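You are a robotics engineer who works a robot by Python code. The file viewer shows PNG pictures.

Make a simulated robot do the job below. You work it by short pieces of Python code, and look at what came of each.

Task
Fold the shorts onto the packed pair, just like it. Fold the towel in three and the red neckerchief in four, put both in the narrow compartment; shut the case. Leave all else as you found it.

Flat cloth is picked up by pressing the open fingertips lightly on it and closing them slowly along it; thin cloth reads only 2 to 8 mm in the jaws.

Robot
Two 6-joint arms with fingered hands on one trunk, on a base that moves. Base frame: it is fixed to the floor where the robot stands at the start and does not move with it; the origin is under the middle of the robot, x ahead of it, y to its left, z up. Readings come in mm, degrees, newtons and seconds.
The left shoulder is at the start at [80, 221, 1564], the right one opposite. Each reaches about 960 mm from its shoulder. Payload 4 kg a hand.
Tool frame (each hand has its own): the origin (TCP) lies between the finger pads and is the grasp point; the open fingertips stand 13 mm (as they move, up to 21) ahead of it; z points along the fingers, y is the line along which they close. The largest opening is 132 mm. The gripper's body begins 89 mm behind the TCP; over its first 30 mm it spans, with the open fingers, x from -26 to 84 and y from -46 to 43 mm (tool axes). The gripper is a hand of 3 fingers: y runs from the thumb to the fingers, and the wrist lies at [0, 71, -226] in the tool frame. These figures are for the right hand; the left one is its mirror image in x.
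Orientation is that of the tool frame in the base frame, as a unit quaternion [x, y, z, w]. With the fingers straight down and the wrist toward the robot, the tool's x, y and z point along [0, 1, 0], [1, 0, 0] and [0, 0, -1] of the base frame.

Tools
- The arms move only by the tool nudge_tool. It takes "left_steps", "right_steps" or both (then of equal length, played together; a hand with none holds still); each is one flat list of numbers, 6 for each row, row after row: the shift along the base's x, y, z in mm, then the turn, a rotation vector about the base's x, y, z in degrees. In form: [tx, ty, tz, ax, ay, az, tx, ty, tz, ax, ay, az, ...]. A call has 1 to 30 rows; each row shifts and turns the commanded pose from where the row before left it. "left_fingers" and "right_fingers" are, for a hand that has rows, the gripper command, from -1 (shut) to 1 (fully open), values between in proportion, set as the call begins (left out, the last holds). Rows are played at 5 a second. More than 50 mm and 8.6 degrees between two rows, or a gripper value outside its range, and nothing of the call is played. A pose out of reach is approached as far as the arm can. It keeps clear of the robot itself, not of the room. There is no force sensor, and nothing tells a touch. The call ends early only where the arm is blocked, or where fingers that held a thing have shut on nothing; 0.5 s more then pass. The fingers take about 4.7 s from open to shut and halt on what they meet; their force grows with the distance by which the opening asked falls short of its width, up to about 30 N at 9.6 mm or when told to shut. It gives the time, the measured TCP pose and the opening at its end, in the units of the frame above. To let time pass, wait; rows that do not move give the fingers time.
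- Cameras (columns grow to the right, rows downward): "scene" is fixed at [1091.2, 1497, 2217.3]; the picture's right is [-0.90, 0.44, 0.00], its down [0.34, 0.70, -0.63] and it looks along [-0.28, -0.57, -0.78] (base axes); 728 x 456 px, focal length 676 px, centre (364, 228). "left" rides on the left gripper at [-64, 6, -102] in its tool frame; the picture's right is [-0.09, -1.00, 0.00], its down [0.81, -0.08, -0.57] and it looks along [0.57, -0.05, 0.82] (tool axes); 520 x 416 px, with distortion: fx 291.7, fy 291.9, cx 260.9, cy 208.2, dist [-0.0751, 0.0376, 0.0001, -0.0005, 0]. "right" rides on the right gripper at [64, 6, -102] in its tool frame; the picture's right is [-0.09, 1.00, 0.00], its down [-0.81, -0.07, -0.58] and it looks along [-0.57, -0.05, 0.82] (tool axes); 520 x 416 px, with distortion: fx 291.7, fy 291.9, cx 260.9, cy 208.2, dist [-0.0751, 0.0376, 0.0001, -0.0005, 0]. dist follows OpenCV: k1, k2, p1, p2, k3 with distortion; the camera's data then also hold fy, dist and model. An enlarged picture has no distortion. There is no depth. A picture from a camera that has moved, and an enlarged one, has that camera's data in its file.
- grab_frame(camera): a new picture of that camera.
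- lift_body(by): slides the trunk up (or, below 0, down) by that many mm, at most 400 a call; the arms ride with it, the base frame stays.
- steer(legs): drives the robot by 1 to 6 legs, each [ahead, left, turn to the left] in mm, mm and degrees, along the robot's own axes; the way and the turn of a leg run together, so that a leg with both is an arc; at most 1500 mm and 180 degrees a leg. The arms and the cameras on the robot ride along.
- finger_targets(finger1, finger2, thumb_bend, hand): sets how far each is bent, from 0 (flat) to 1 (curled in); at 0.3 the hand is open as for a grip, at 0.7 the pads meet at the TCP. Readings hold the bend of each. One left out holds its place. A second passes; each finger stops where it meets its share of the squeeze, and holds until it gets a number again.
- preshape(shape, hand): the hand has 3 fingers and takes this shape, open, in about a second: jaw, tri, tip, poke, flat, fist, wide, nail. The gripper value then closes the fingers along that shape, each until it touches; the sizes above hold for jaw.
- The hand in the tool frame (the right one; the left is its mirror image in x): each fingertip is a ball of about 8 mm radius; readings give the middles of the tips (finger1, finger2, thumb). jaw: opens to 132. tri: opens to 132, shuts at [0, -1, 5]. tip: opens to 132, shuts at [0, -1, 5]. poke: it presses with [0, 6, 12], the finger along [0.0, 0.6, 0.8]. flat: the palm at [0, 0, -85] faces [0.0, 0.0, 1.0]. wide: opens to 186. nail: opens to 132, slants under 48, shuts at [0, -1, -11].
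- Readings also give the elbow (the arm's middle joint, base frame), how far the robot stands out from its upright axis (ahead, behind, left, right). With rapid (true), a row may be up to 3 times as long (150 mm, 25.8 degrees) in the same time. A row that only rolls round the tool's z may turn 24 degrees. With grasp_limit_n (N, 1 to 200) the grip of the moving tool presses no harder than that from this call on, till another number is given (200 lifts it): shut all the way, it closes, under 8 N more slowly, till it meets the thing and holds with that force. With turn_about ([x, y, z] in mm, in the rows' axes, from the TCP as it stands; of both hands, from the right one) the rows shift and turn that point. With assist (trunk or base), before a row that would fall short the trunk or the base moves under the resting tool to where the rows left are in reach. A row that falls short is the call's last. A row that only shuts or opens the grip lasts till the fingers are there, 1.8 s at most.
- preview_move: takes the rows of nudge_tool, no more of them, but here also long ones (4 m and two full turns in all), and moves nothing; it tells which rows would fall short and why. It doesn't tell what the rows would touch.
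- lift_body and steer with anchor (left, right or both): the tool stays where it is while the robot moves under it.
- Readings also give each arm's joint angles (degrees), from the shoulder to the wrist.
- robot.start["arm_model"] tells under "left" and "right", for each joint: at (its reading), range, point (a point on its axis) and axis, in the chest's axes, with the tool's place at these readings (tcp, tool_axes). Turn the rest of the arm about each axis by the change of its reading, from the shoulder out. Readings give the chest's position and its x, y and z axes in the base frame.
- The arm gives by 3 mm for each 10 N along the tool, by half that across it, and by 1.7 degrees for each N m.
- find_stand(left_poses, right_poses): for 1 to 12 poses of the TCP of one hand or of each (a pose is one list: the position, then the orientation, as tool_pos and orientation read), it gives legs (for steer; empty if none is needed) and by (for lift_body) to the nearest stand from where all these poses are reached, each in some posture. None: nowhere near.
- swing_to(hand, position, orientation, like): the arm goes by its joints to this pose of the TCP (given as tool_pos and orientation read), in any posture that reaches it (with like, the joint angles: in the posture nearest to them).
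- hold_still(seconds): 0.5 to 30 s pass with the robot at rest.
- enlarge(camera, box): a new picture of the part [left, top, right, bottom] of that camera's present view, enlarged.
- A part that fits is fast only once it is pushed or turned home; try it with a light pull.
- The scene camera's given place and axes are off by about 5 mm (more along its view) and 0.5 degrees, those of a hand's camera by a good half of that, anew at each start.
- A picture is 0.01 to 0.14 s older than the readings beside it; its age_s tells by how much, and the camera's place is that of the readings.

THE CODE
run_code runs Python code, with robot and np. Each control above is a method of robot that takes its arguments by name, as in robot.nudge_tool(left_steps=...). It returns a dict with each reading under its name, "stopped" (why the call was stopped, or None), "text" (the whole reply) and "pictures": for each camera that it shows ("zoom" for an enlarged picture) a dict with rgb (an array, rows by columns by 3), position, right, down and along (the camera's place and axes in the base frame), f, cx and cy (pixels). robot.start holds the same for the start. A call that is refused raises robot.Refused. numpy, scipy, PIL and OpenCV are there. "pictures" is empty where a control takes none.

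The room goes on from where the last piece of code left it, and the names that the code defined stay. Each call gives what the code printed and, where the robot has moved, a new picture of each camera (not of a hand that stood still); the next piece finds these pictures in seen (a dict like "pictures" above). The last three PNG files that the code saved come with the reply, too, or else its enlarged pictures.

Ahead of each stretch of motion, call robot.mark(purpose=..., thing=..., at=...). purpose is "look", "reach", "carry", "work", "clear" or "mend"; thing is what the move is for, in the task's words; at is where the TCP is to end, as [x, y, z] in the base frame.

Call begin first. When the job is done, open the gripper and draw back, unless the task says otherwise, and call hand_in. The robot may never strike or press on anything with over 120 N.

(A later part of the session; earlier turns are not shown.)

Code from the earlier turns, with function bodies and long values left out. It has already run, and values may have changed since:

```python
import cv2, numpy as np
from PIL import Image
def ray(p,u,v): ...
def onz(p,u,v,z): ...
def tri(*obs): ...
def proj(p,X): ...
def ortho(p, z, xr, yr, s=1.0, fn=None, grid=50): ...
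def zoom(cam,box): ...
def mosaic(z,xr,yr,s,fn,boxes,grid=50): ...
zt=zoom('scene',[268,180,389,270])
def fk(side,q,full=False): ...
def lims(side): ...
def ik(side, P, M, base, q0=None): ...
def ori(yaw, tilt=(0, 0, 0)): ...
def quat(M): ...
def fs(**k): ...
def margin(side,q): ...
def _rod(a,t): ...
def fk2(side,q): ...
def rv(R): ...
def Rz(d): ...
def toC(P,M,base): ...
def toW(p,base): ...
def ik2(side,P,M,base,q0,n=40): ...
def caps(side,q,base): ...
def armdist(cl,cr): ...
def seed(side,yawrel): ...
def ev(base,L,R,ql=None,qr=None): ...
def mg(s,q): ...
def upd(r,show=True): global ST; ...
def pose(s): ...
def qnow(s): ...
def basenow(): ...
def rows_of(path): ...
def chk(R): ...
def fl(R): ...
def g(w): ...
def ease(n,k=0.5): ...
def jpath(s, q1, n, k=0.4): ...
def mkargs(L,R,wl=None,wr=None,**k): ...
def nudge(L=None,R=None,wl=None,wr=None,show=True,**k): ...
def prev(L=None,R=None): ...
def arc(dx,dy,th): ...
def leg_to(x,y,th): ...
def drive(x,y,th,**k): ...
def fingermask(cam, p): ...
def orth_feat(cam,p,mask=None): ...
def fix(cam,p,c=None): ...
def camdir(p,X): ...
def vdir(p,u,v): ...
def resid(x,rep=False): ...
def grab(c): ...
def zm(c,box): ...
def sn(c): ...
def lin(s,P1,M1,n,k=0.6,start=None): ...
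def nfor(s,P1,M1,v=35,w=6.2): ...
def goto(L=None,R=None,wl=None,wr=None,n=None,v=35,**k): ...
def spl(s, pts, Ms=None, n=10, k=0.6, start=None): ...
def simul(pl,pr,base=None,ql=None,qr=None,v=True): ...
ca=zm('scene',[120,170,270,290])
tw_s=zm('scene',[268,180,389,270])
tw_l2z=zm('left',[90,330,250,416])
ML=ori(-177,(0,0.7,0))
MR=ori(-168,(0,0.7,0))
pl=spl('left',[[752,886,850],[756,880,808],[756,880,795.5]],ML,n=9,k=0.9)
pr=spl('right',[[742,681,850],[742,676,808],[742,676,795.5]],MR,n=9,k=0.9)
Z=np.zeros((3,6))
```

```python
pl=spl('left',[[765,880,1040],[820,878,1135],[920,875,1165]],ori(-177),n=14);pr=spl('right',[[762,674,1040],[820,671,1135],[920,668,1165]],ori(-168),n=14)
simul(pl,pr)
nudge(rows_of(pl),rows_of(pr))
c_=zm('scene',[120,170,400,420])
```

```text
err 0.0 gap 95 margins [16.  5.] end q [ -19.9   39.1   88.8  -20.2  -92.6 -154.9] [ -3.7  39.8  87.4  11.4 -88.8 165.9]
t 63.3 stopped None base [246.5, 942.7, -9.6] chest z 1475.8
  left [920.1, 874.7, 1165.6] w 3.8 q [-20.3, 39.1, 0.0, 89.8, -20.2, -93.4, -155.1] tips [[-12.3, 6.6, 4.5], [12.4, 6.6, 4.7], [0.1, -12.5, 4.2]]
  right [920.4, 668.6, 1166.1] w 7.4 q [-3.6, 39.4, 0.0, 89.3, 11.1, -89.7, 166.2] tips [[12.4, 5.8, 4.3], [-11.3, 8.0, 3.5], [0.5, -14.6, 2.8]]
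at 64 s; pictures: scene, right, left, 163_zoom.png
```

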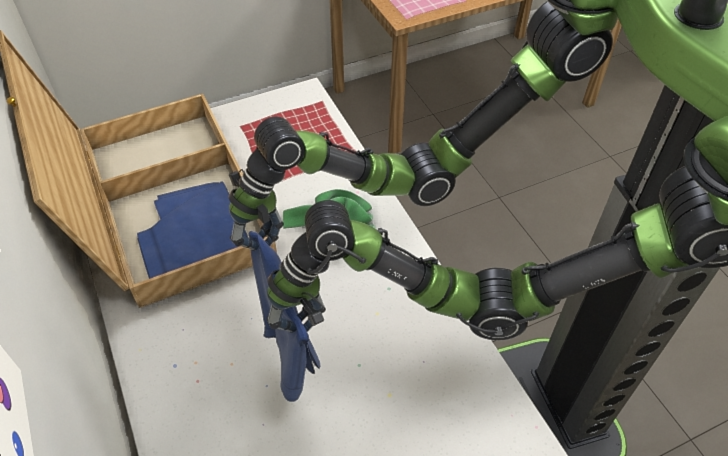

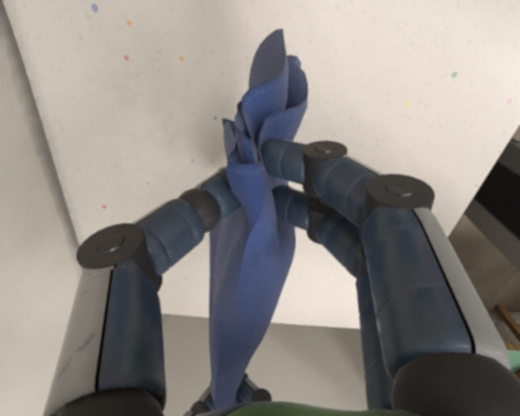

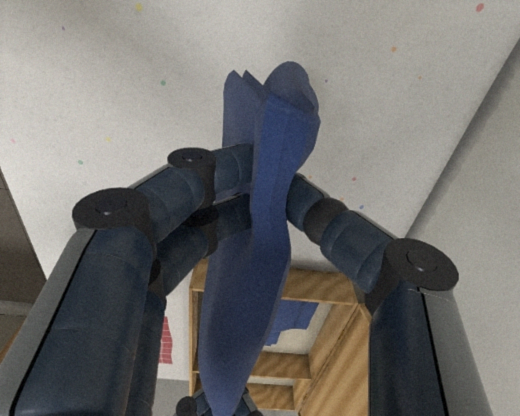

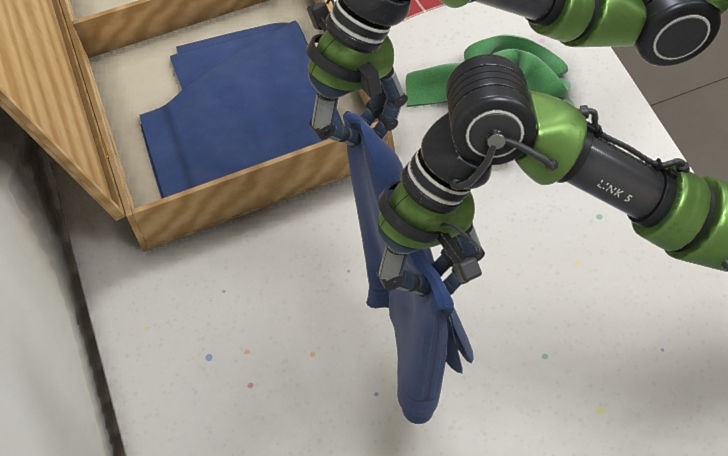

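```python
pL=sn('left');pR=sn('right')
print(tri((c_,417,422),(pL,290,63)),tri((c_,473,360),(pL,233,70)))
drive(420,438,-9.6)
c_=zm('scene',[40,90,320,320])
```

```text
(array([961.1, 881.1, 884.6]), [7.1, 7.1]) (array([895.6, 888.1, 996.9]), [0.1, 0.1])
t 68.7 stopped None base [423.9, 447.2, -9.2] chest z 1475.8
  left [1099.3, 380.5, 1165.0] w 3.8 q [-20.2, 39.1, 0.0, 89.7, -20.3, -93.1, -155.0] tips [[-12.3, 6.6, 4.5], [12.4, 6.6, 4.7], [0.1, -12.5, 4.2]]
  right [1098.8, 174.6, 1165.5] w 7.4 q [-3.6, 39.3, 0.0, 89.3, 11.1, -89.5, 166.2] tips [[12.4, 5.8, 4.3], [-11.3, 8.0, 3.5], [0.5, -14.6, 2.8]]
at 70 s; pictures: scene, right, left, 166_zoom.png
```

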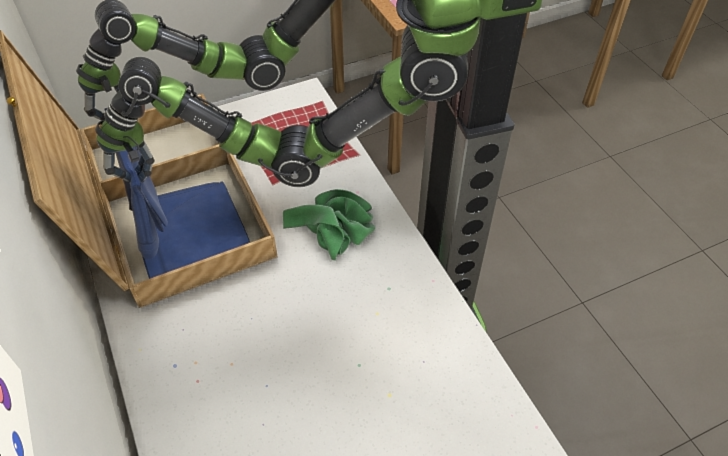

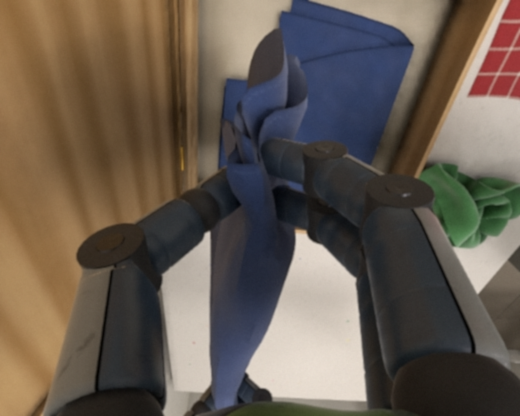

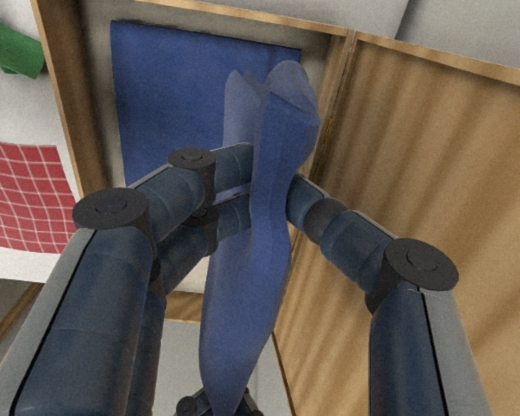

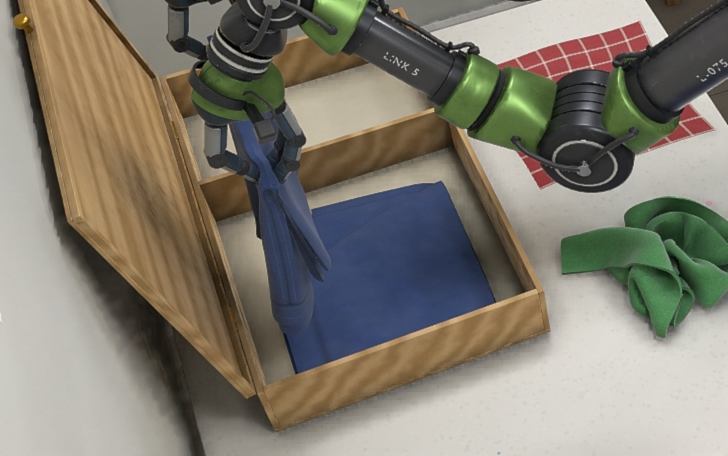

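```python
pL2=sn('left');pR2=sn('right')
print('NL',onz(pL2,112,20,797),'FL',onz(pL2,301,50,799),'fold R',tri((pR2,412,45),(ca,470,43)),'hem1',tri((pR2,280,12),(ca,207,117)),'waistR',tri((pR2,226,79),(ca,143,239)))
print('case L rim',onz(pL2,355,31,870),onz(pL2,200,6,870))
print('waist bottom',tri((c_,293,334),(pL2,290,63)),'hem',tri((c_,329,268),(pL2,233,70)))
d_=zm('scene',[100,120,220,280])
```

```text
NL [891.8 398.3 797. ] FL [1155.4  397.9  799. ] fold R (array([882.5, 126.5, 795.1]), [1.3, 1.3]) hem1 (array([1080.6,  111.9,  793.1]), [1.1, 1.1]) waistR (array([1150.1,  208.5,  795.9]), [0.4, 0.4])
case L rim [1203.7  434.3  870. ] [1023.4  432.3  870. ]
waist bottom (array([1136.5,  391.5,  897. ]), [4.5, 4.5]) hem (array([1074.4,  392.5,  992.1]), [0.5, 0.5])
at 70 s; pictures: 168_zoom.png
```

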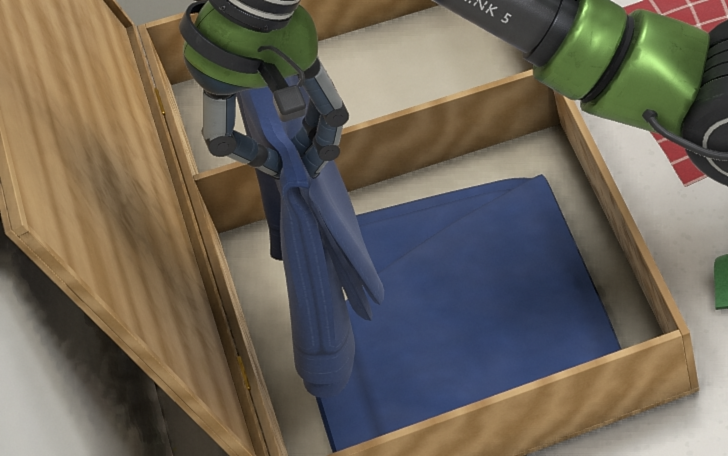

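```python
def toolpt(s,p,u,v,xt):
    P,M=pose(s);o,d=ray(p,u,v);o=M.T@(o-P);d=M.T@d;return o+d*(xt-o[0])/d[0]
for uv in [(107,208),(73,210),(190,158),(25,400),(80,380)]:print(uv,toolpt('left',pL2,*uv,-22))
for uv in [(420,261),(459,270),(470,400)]:print(uv,toolpt('left',pL2,*uv,-10))
pl=spl('left',[[1135,370,1110],[1138,367,1072],[1110,366,1032],[1040,366,958]],ori(-178),n=14);pr=spl('right',[[1135,164,1110],[1136,160,1072],[1107,159,1032],[1036,159,958]],ori(-169),n=14)
simul(pl,pr)
print(np.array([p for p,m in pl]))
```

```text
(107, 208) [-22.   36.2 -44.2]
(73, 210) [-22.   42.9 -45.7]
(190, 158) [-22.   23.2 -16.9]
(25, 400) [-22.   29.8 -81.9]
(80, 380) [-22.   24.8 -79.6]
(420, 261) [-10.  -41.7 -42. ]
(459, 270) [-10.  -51.5 -44.6]
(470, 400) [-10.  -35.2 -75.6]
err 0.1 gap 96 margins [17.  6.] end q [ -24.6   22.    80.9  -23.5  -70.5 -142.7] [ -1.2  19.6  84.5  13.2 -66.4 159.8]
[[1099.3  380.5 1165. ]
 [1105.4  378.8 1157.7]
 [1113.8  376.4 1147.2]
 [1123.4  373.6 1133.6]
 [1132.5  370.8 1116.5]
 [1138.7  368.5 1095.3]
 [1138.1  367.  1072.5]
 [1127.8  366.3 1052. ]
 [1111.6  366.  1033.7]
 [1095.2  365.9 1016.6]
 [1080.2  365.9 1000.8]
 [1066.8  365.9  986.6]
 [1055.5  365.9  974.5]
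 [1046.4  366.   964.8]
 [1040.   366.   958. ]]
at 70 s; pictures: none, as the robot has not moved
```

```python
pl=spl('left',[[1142,370,1112],[1148,367,1072],[1120,366,1040],[1066,366,990]],ori(-178),n=14);pr=spl('right',[[1142,164,1112],[1148,160,1072],[1118,159,1040],[1062,159,990]],ori(-169),n=14)
simul(pl,pr)
nudge(rows_of(pl),rows_of(pr))
d_=zm('scene',[90,130,290,300])
```

```text
err 0.1 gap 96 margins [17.  6.] end q [ -23.1   26.3   79.6  -22.2  -72.7 -145.4] [ -1.6  24.6  82.4  12.7 -69.1 160.9]
t 73.7 stopped None base [423.9, 447.2, -9.2] chest z 1475.8
  left [1066.2, 364.7, 989.5] w 3.8 q [-23.2, 25.8, 0.0, 80.9, -22.3, -73.2, -145.3] tips [[-12.3, 6.6, 4.5], [12.4, 6.6, 4.7], [0.1, -12.5, 4.2]]
  right [1061.9, 158.8, 989.1] w 7.4 q [-1.7, 24.1, 0.0, 83.6, 12.6, -69.6, 161.0] tips [[12.4, 5.8, 4.3], [-11.3, 8.0, 3.5], [0.5, -14.6, 2.8]]
at 74 s; pictures: scene, right, left, 170_zoom.png
```

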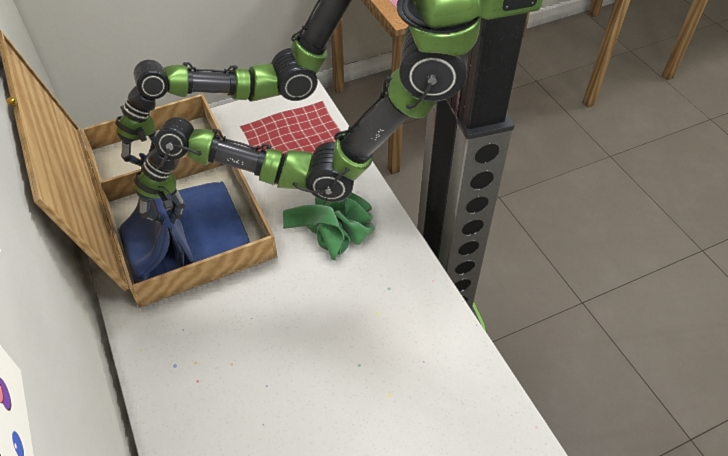

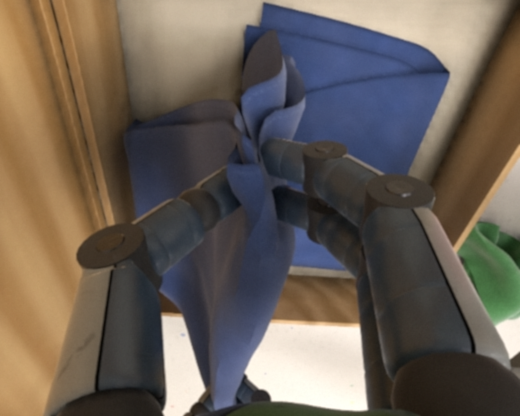

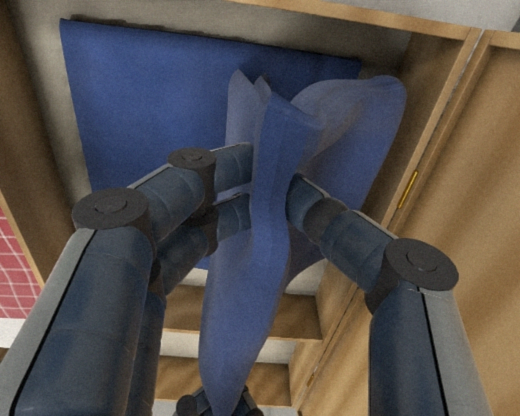

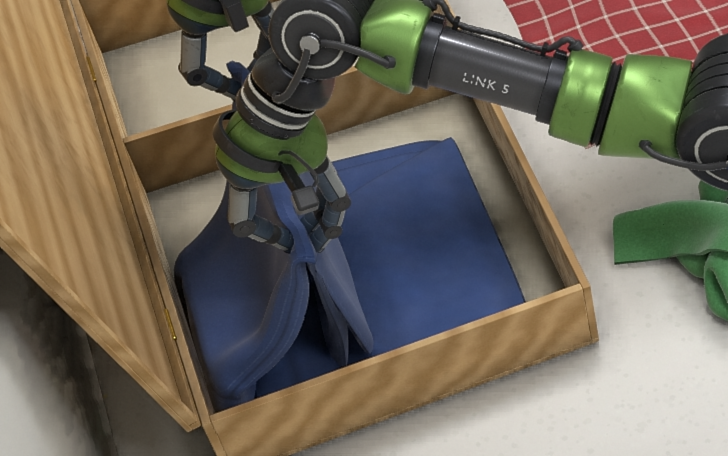

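```python
print('waist end',tri((sn('right'),125,129),(d_,176,262)),'hem',tri((sn('left'),233,70),(d_,373,350)))
pl=spl('left',[[1062,366,973],[1026,366,962],[968,366,900],[915,366,842]],ori(-178),n=16);pr=spl('right',[[1058,159,973],[1022,159,962],[963,159,900],[910,159,842]],ori(-169),n=16)
simul(pl,pr)
print(np.array([p for p,m in pl])[:,[0,2]].T)
nudge(rows_of(pl),rows_of(pr))
d_=zm('scene',[90,130,290,300])
```

```text
waist end (array([1185.2,  203.1,  830.9]), [0.9, 0.9]) hem (array([1040.1,  377.3,  813.5]), [0.4, 0.4])
err 0.1 gap 97 margins [27. 11.] end q [ -34.2    6.1   83.4  -30.8  -62.9 -126.9] [  1.5  -0.4  90.9  17.  -54.1 152.8]
[[1066.2 1065.2 1062.3 1053.9 1039.7 1023.  1008.2  995.7  985.   975.2  965.4  955.2  945.   935.4  926.9  920.   915. ]
 [ 989.5  982.1  973.4  967.2  964.3  961.2  953.7  942.   927.3  911.4  896.2  882.9  871.3  861.4  853.2  846.7  842. ]]
t 78.2 stopped None base [423.9, 447.2, -9.2] chest z 1475.8
  left [914.8, 366.5, 842.8] w 3.8 q [-34.4, 5.7, 0.0, 84.4, -31.3, -63.4, -126.7] tips [[-12.3, 6.6, 4.5], [12.4, 6.6, 4.7], [0.1, -12.5, 4.2]]
  right [909.9, 159.9, 843.1] w 7.5 q [1.3, -0.6, 0.0, 91.8, 17.0, -54.5, 153.0] tips [[12.4, 5.8, 4.3], [-11.3, 8.0, 3.5], [0.5, -14.6, 2.8]]
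at 78 s; pictures: scene, right, left, 173_zoom.png
```

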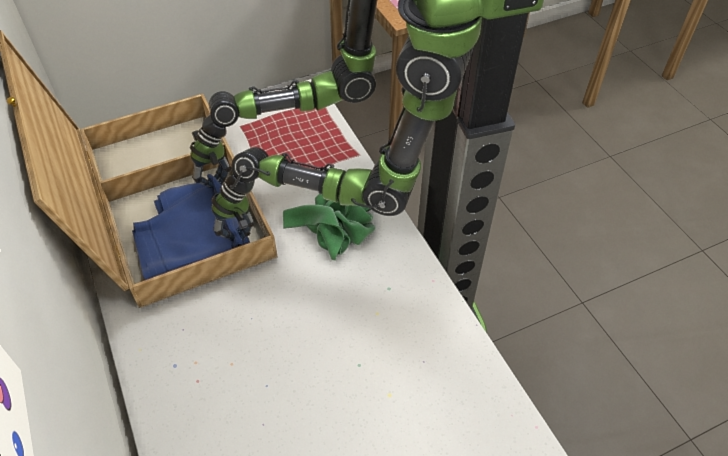

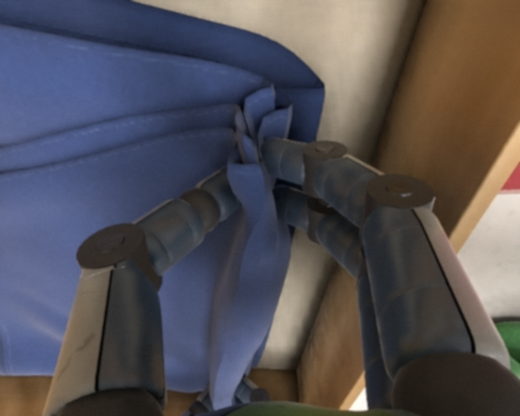

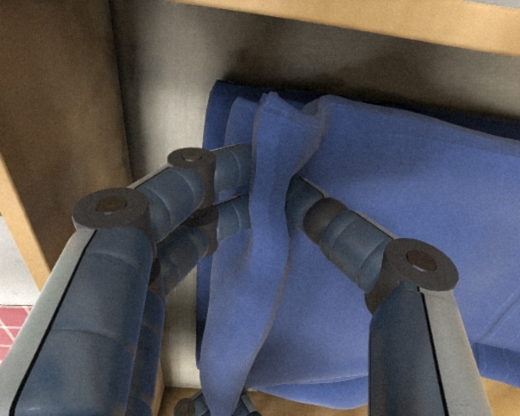

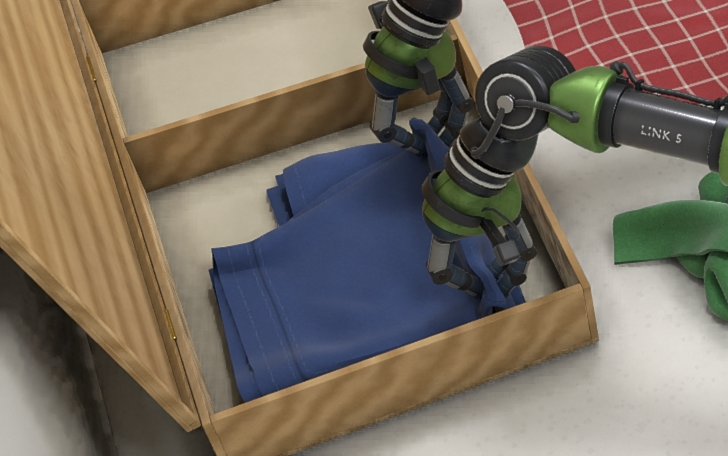

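```python
goto(L=([908,366,828],None),R=([903,159,828],None),n=3)
robot.mark(purpose='clear',thing='shorts',at=[915,366,960])
Rw=np.zeros((12,6));Rw[3:,2]=[3,6,10,15,20,24,24,20,10];Rw[1:6,0]=1.5
nudge(Rw,Rw,wl=30,wr=32)
d_=zm('scene',[90,130,290,300])
```

```text
t 79.3 stopped None base [423.9, 447.2, -9.2] chest z 1476.0
  left [908.5, 365.9, 831.1] w 3.9 q [-35.1, 5.3, 0.0, 82.7, -32.3, -61.9, -124.8] tips [[-12.3, 6.6, 4.5], [12.4, 6.6, 4.7], [0.1, -12.5, 4.2]]
  right [903.4, 159.0, 829.9] w 7.5 q [1.7, -1.3, 0.0, 90.2, 17.8, -52.3, 151.8] tips [[12.4, 5.8, 4.3], [-11.3, 8.0, 3.5], [0.5, -14.6, 2.8]]
t 83.3 stopped None base [423.9, 447.2, -9.2] chest z 1475.8
  left [915.0, 367.1, 959.7] w 30.0 q [-34.4, 6.8, 0.0, 102.7, -28.2, -80.3, -136.9] tips [[-11.9, 22.5, 5.3], [12.3, 23.3, 5.0], [0.6, -24.8, 3.1]]
  right [910.2, 157.5, 959.5] w 31.1 q [1.6, 0.8, 0.0, 109.8, 14.5, -73.0, 158.6] tips [[12.0, 24.4, 4.8], [-12.7, 23.9, 5.9], [0.3, -24.7, 3.8]]
at 83 s; pictures: scene, right, left, 177_zoom.png
```

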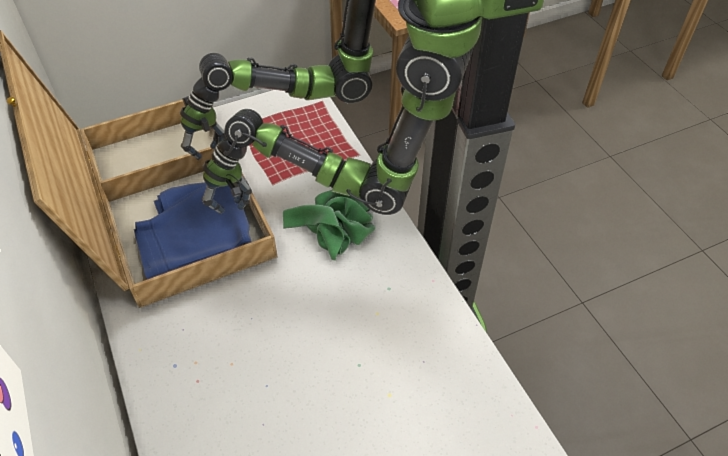

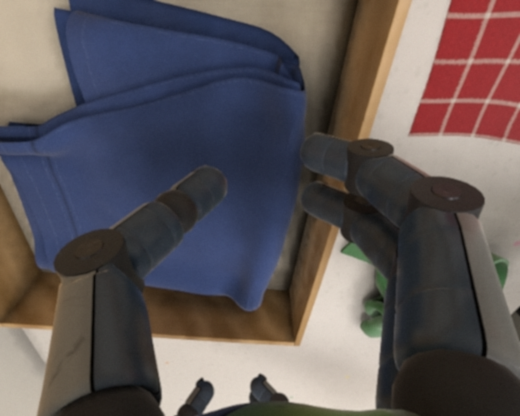

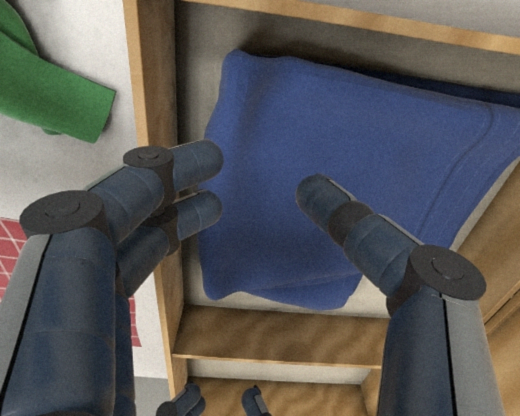

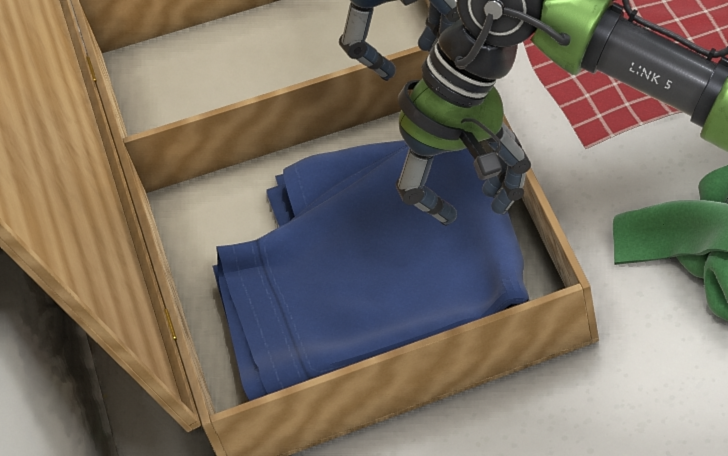

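```python
t1=zm('scene',[300,205,380,265]);t2=zm('scene',[275,190,350,245]);t3=zm('left',[0,0,190,152])
def up(p,box,s,fn):
    im=p['rgb'][box[1]:box[3],box[0]:box[2]];Image.fromarray(cv2.resize(im,None,fx=s,fy=s,interpolation=cv2.INTER_CUBIC)).save(fn)
Image.fromarray(cv2.resize(t1['rgb'],None,fx=1.6,fy=1.6,interpolation=cv2.INTER_CUBIC)).save('t1.png')
Image.fromarray(cv2.resize(tw_s['rgb'],None,fx=1.8,fy=1.8,interpolation=cv2.INTER_CUBIC)).save('t2.png')
Image.fromarray(cv2.resize(tw_l2z['rgb'],None,fx=2,fy=2,interpolation=cv2.INTER_CUBIC)).save('t3.png')
```

```text
at 83 s; pictures: t1.png, t2.png, t3.png
```

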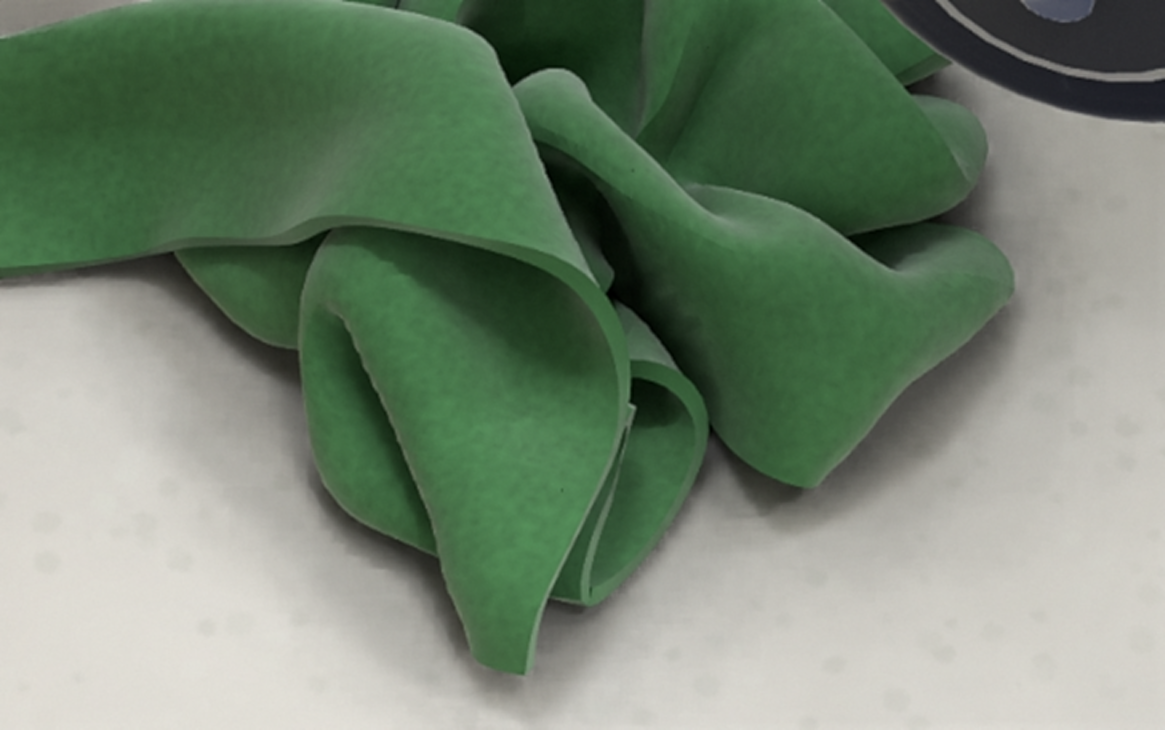

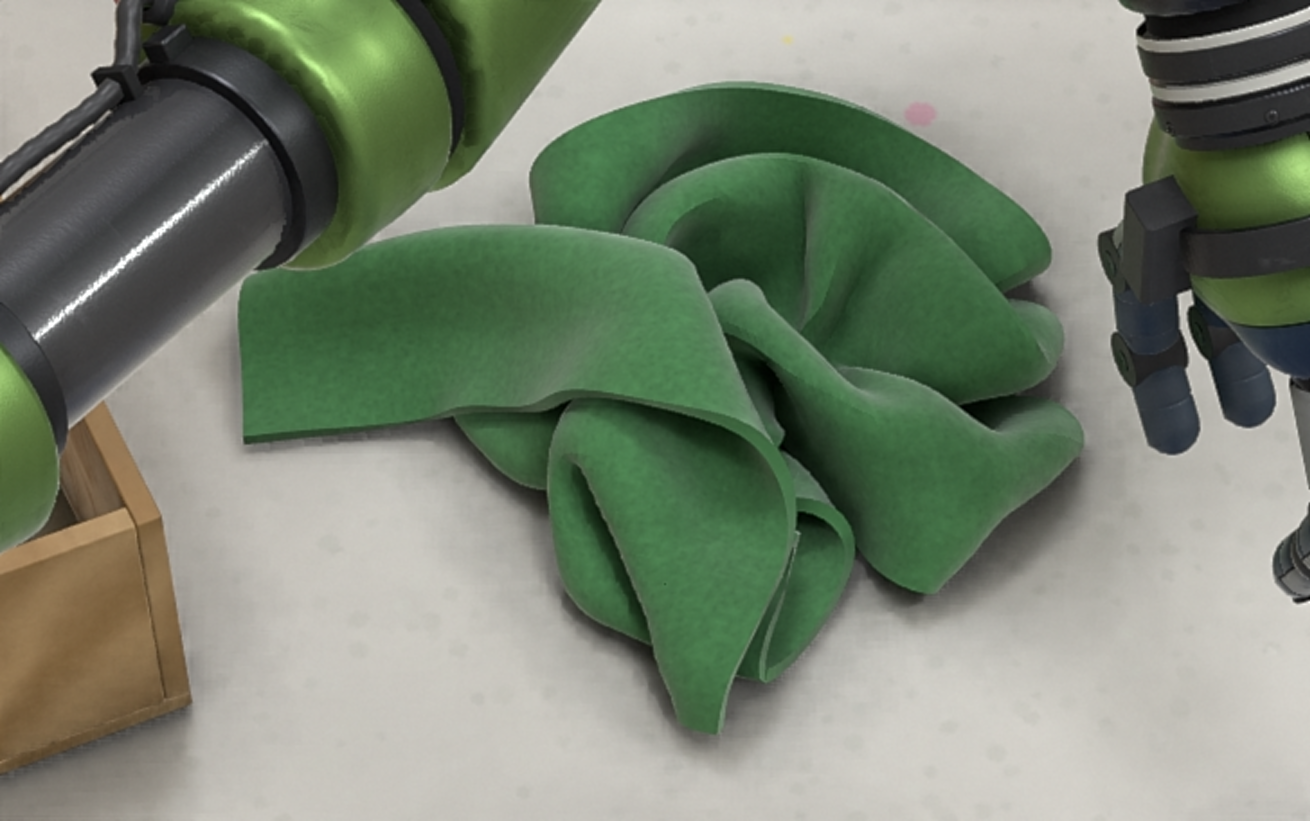

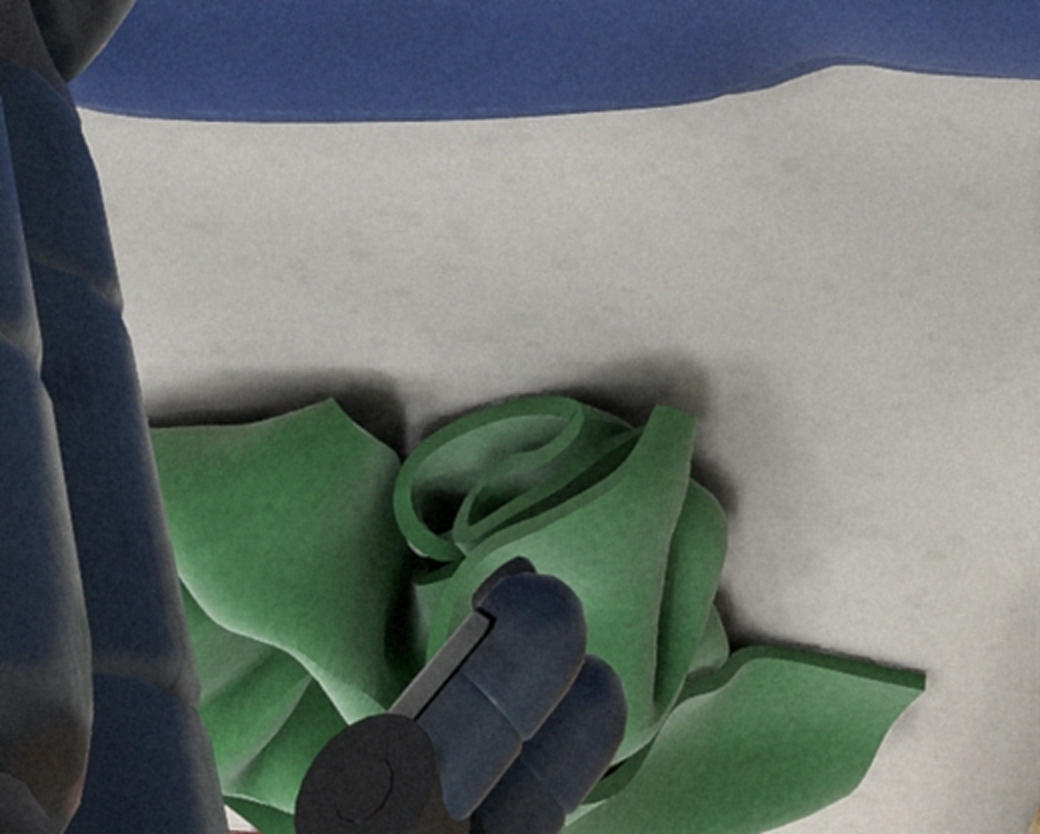

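```python
pL=sn('left')
print('A',tri((tw_s,135.5,245),(tw_l2z,462,340),(pL,115,90)))
print('fold end',tri((tw_s,136,156),(pL,95,143)))
print('e1',tri((tw_s,252,229),(tw_l2z,372,326)))
mosaic(786,(600,860),(230,470),3,'o1.png',[pL,t3],grid=20)
mosaic(786,(600,860),(230,470),3,'o2.png',[fix('scene',zt)],grid=20)
```

```text
A (array([784.1, 351. , 780.6]), [0.7, 0.6, 0.1])
fold end (array([764.3, 303.5, 795.1]), [0.7, 0.7])
e1 (array([727.2, 373. , 786.2]), [2.0, 2.0])
at 83 s; pictures: o1.png, o2.png
```

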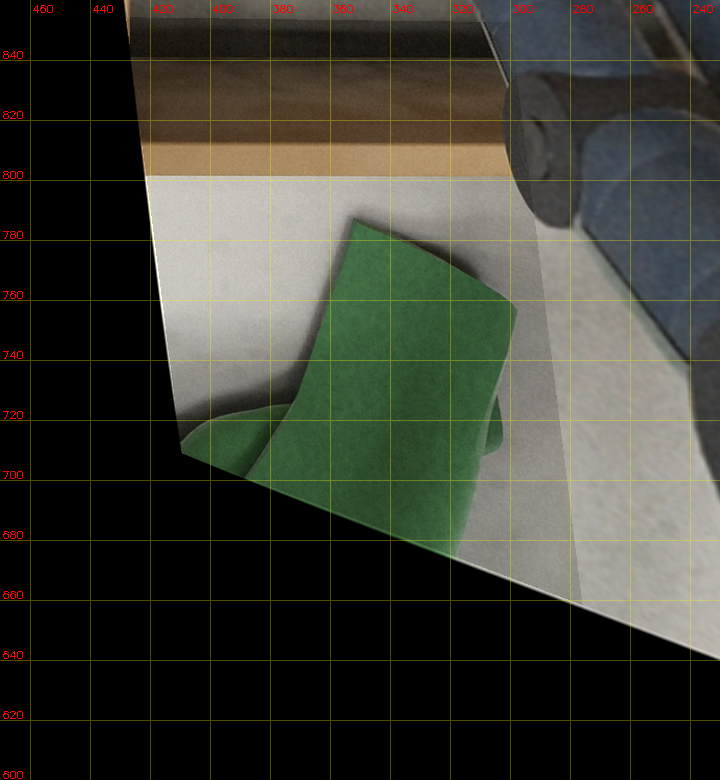

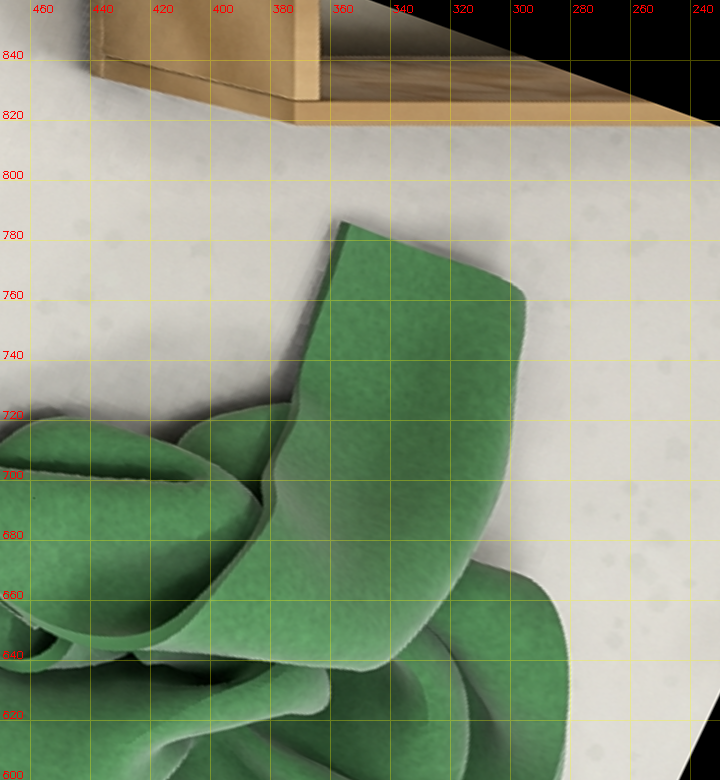

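```python
ML=ori(160,(0.3,0.8,0))
pl=spl('left',[[830,357,955],[768,347,895],[758,345,830],[758,345,793]],[ori(172),ori(162),ML,ML],n=14,k=0.8)
simul(pl,None);print(np.array([p for p,m in pl])[:,[0,2]].T)
robot.mark(purpose='reach',thing='towel',at=[758,345,793])
nudge(rows_of(pl),None,wl=35)
```

```text
err 0.1 gap 88 margins [3.4e+01 1.0e+09] end q [ -52.2   -7.5   90.3  -30.3  -55.6 -127.3] [  1.6   0.8 109.8  14.5 -73.  158.6]
[[915.  907.7 894.5 876.5 855.1 831.7 808.1 787.  771.2 762.3 758.9 758.  757.9 757.9 758. ]
 [959.7 960.4 961.4 962.1 961.  955.6 943.5 924.9 901.9 877.  852.6 830.8 813.  800.1 793. ]]
t 86.7 stopped None base [423.9, 447.3, -9.2] chest z 1476.0
  left [757.6, 344.4, 796.8] w 35.5 q [-52.4, -7.7, 0.0, 91.3, -30.3, -56.2, -127.4] tips [[-13.0, 26.1, 4.8], [12.0, 25.2, 4.9], [0.7, -26.4, 4.5]]
  right [909.9, 158.1, 959.7] w 31.1 q [1.6, 0.9, 0.0, 109.6, 14.5, -73.0, 158.5] tips [[12.0, 24.4, 4.8], [-12.7, 23.9, 5.9], [0.3, -24.7, 3.8]]
at 87 s; pictures: scene, left
```

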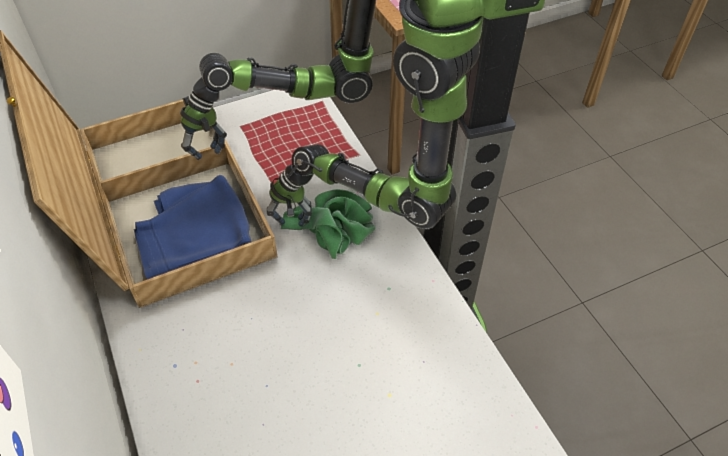

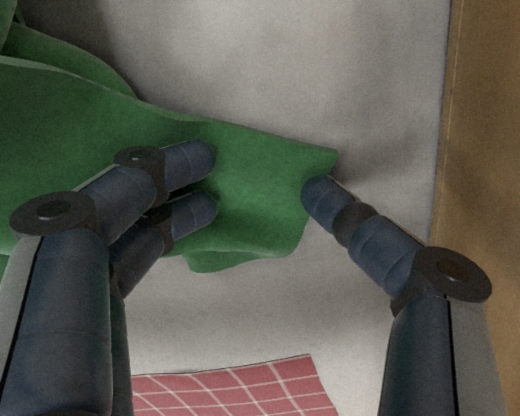

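```python
Z=np.zeros((2,6));Z[0,2]=0.7
nudge(Z,None,wl=0)
a_=zm('left',[150,90,370,280])
```

```text
t 89.3 stopped None base [423.9, 447.2, -9.2] chest z 1475.8
  left [757.7, 343.8, 796.3] w 2.1 q [-52.4, -7.6, 0.0, 91.2, -30.4, -56.3, -127.3] tips [[-11.4, 4.0, 5.7], [11.9, 3.8, 4.6], [-0.8, -12.2, 2.6]]
  right [910.2, 157.8, 959.9] w 31.1 q [1.6, 0.9, 0.0, 109.6, 14.5, -73.1, 158.6] tips [[12.0, 24.4, 4.8], [-12.7, 23.9, 5.9], [0.3, -24.7, 3.8]]
at 90 s; pictures: scene, left, 185_zoom.png
```

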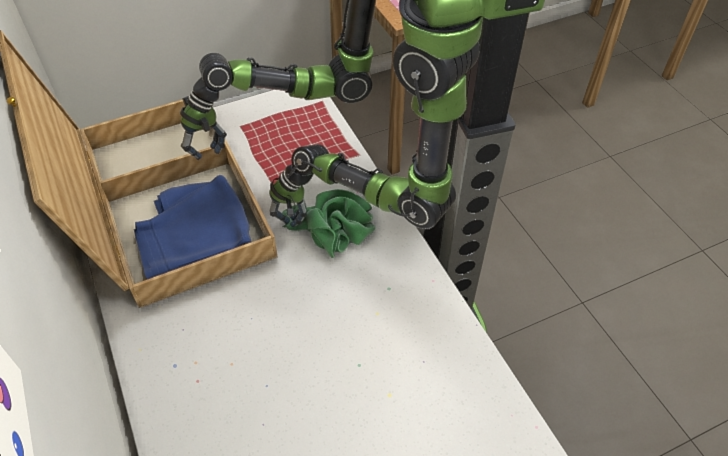

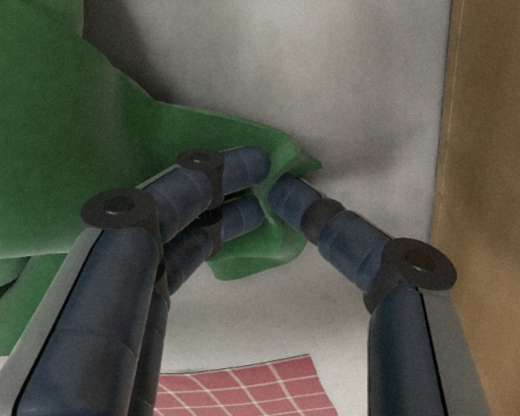

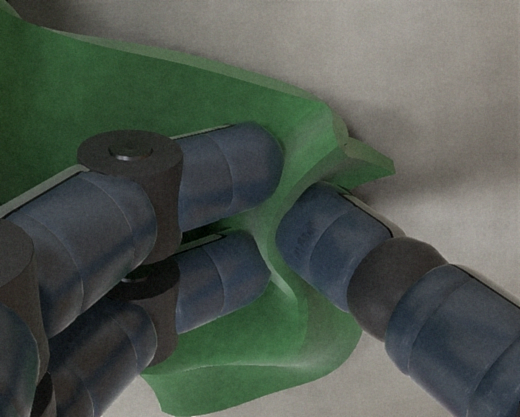

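```python
robot.mark(purpose='work',thing='towel',at=[800,480,1270])
pl=spl('left',[[752,350,850],[745,375,990]],ori(168),n=10)
simul(pl,None)
nudge(rows_of(pl),None)
a_=zm('left',[150,90,370,280])
```

```text
err 0.0 gap 91 margins [2.1e+01 1.0e+09] end q [ -53.3  -10.2  126.   -29.6  -88.1 -136. ] [  1.6   0.9 109.6  14.5 -73.1 158.6]
t 92.2 stopped None base [423.9, 447.2, -9.2] chest z 1475.8
  left [744.9, 376.2, 987.3] w 2.1 q [-53.3, -10.7, 0.0, 126.2, -29.6, -87.6, -135.8] tips [[-12.0, 4.3, 4.3], [11.9, 3.8, 4.6], [-0.8, -12.2, 2.6]]
  right [910.3, 157.8, 959.7] w 31.1 q [1.6, 0.9, 0.0, 109.6, 14.5, -73.1, 158.6] tips [[12.0, 24.4, 4.8], [-12.7, 23.9, 5.9], [0.3, -24.7, 3.8]]
at 93 s; pictures: scene, left, 188_zoom.png
```

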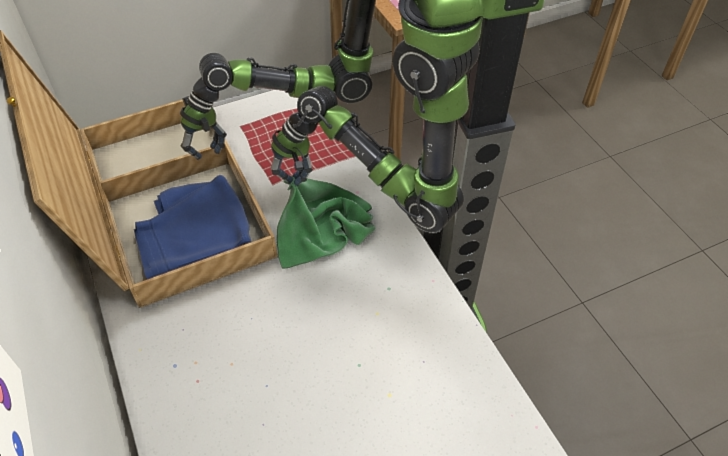

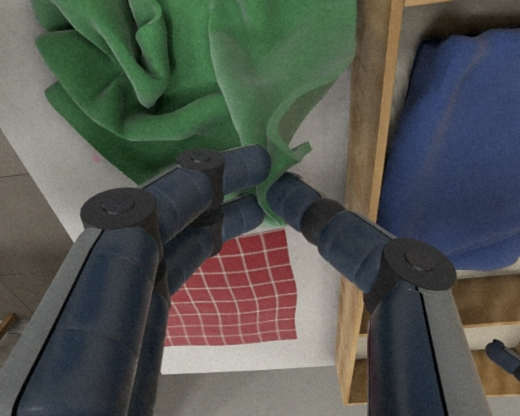

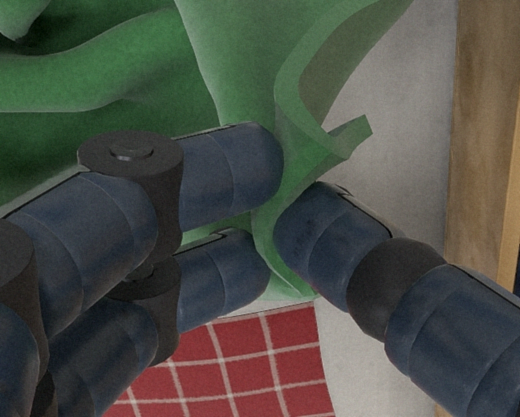

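```python
c_=zm('scene',[255,170,400,280]);a_=zm('left',[20,0,380,230])
print(onz(sn('scene'),281,267,782))
```

```text
[838.1 471.1 782. ]
at 93 s; pictures: 190_zoom.png, 191_zoom.png
```

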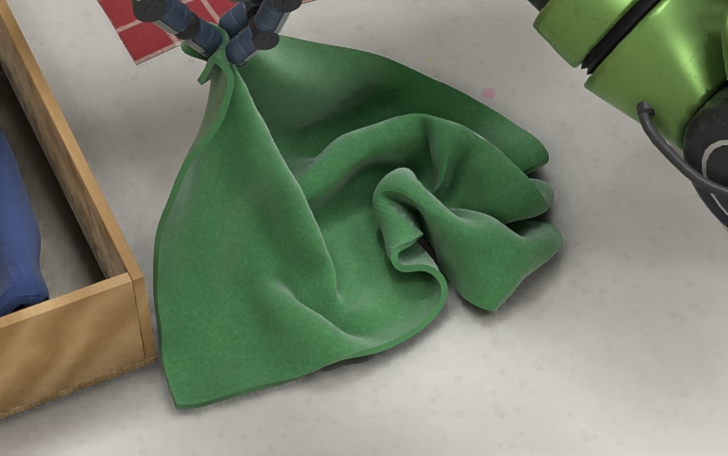

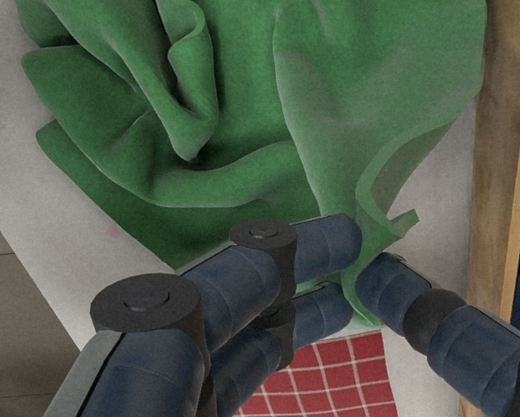

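```python
mosaic(784,(500,880),(200,560),2,'o1.png',[c_],grid=20)
print(onz(c_,177,407,782),onz(c_,350,360,786))
pl=spl('left',[[752,310,925],[765,250,845],[772,222,800]],ori(138),n=12)
simul(pl,None)
pr=lin('right',[800,70,950],ori(-160),12)
ql,qr=simul(pl,pr)
ql,qr,e,d=ev(basenow(),([812,452,795],-145,(0,0,0)),([750,228,795],-160,(0,0,0)),ql,qr);print(ql,qr,e,d)
```

```text
[836.2 476.2 782. ] [724.2 492.  786. ]
err 0.0 gap 32 margins [2.1e+01 1.0e+09] end q [ -55.7    7.9   74.1  -20.1  -46.2 -147.8] [  1.6   0.9 109.6  14.5 -73.1 158.6]
err 0.1 gap 64 margins [21. 13.] end q [ -55.7    7.9   74.1  -20.1  -46.2 -147.8] [ 23.5  -9.  117.9  30.9 -83.2 130.8]
[-39.1  -7.7  90.7 -40.2 -80.4 -90.7] [ -6.  -23.6 103.5  21.2 -44.4 146.4] 0.004802358567976081 92.29751271477093
at 93 s; pictures: o1.png
```

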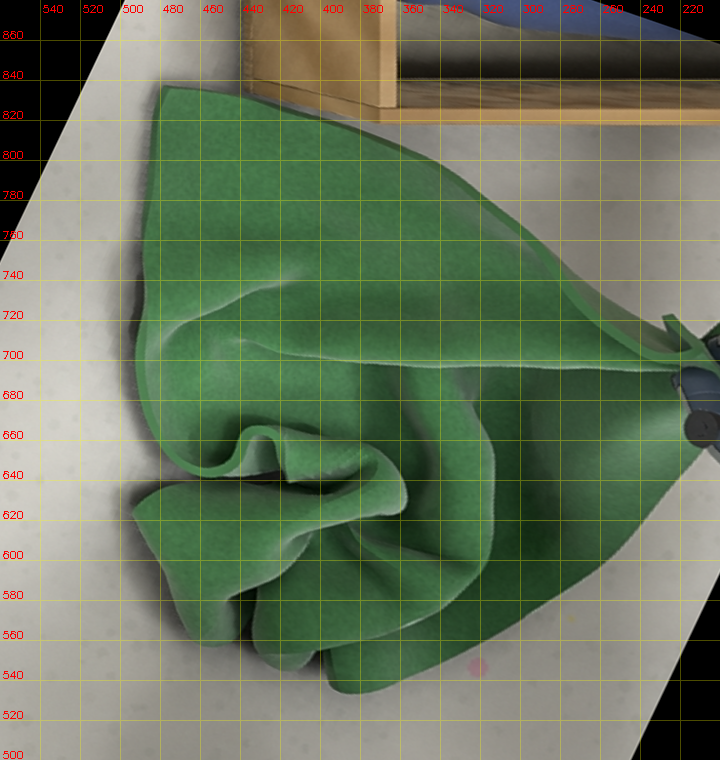

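```python
pl=spl('left',[[748,318,925],[758,262,845],[762,240,800]],ori(138),n=11)
simul(pl,None)
robot.mark(purpose='work',thing='towel',at=[762,240,800])
nudge(rows_of(pl),None)
c_=zm('scene',[245,160,400,280])
```

```text
err 0.0 gap 40 margins [2.1e+01 1.0e+09] end q [ -55.9    4.5   78.3  -20.   -47.1 -148. ] [  1.6   0.9 109.6  14.5 -73.1 158.6]
t 95.4 stopped None base [423.9, 447.2, -9.2] chest z 1475.9
  left [761.7, 239.8, 801.7] w 2.2 q [-56.2, 4.2, 0.0, 79.2, -20.9, -47.4, -147.3] tips [[-12.0, 4.3, 4.3], [11.8, 3.7, 4.8], [0.3, -10.8, 3.8]]
  right [910.0, 157.7, 959.7] w 31.1 q [1.6, 0.9, 0.0, 109.7, 14.5, -73.1, 158.5] tips [[12.0, 24.4, 4.8], [-12.7, 23.9, 5.9], [0.3, -24.7, 3.8]]
at 95 s; pictures: scene, left, 193_zoom.png
```

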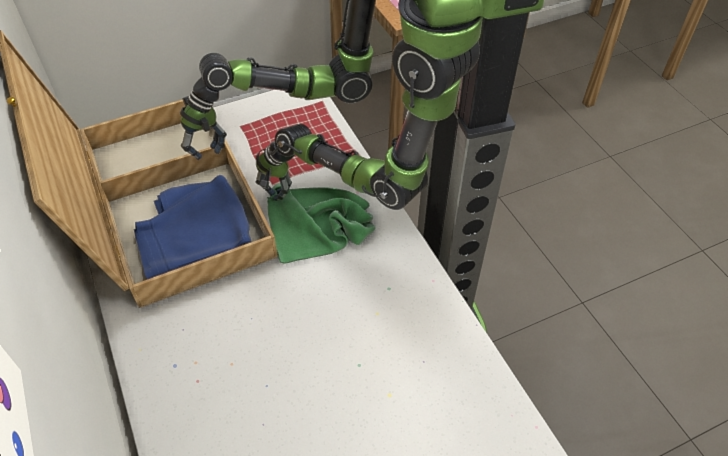

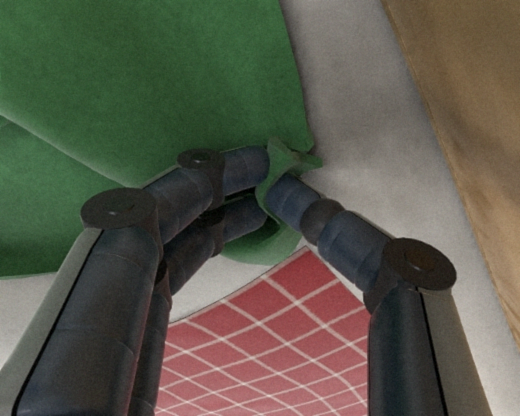

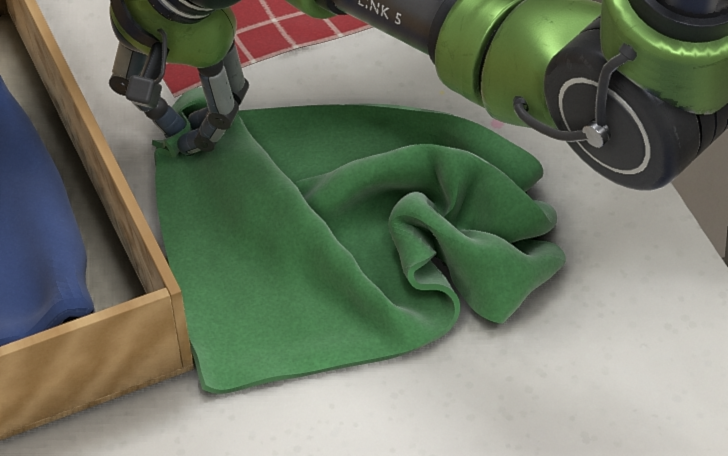

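```python
pl=spl('left',[[762,242,815],[762,270,875],[785,390,905],[800,445,895]],[ori(138),ori(145),ori(195),ori(212)],n=15,k=0.7)
pl=[pl[0]]*2+pl
pr=spl('right',[[840,165,960],[770,190,935],[750,205,905]],ori(-160),n=10,k=0.8);pr=[pr[0]]*7+pr
simul(pl,pr);print(chk(rows_of(pl)))
robot.mark(purpose='reach',thing='towel',at=[810,445,795])
nudge(rows_of(pl),rows_of(pr),wl=36,wr=36)
c_=zm('scene',[245,160,400,280])
```

```text
err 0.1 gap 34 margins [22. 13.] end q [ -41.4  -10.   109.6  -39.5  -92.8 -101.8] [  0.  -25.4 123.2  20.6 -63.3 147.2]
(np.float64(24.895195047092734), np.float64(9.4098279430493))
Traceback (most recent call last):
  File "code53", line 7, in <module>
    nudge(rows_of(pl),rows_of(pr),wl=36,wr=36)
    ~~~~~^^^^^^^^^^^^^^^^^^^^^^^^^^^^^^^^^^^^^
  File "code11", line 43, in nudge
    return upd(robot.nudge_tool(**mkargs(L,R,wl,wr,**k)),show)
               ~~~~~~~~~~~~~~~~^^^^^^^^^^^^^^^^^^^^^^^^^
Refused: row 9 steps farther than a row can; nothing moved
at 95 s; pictures: scene
```

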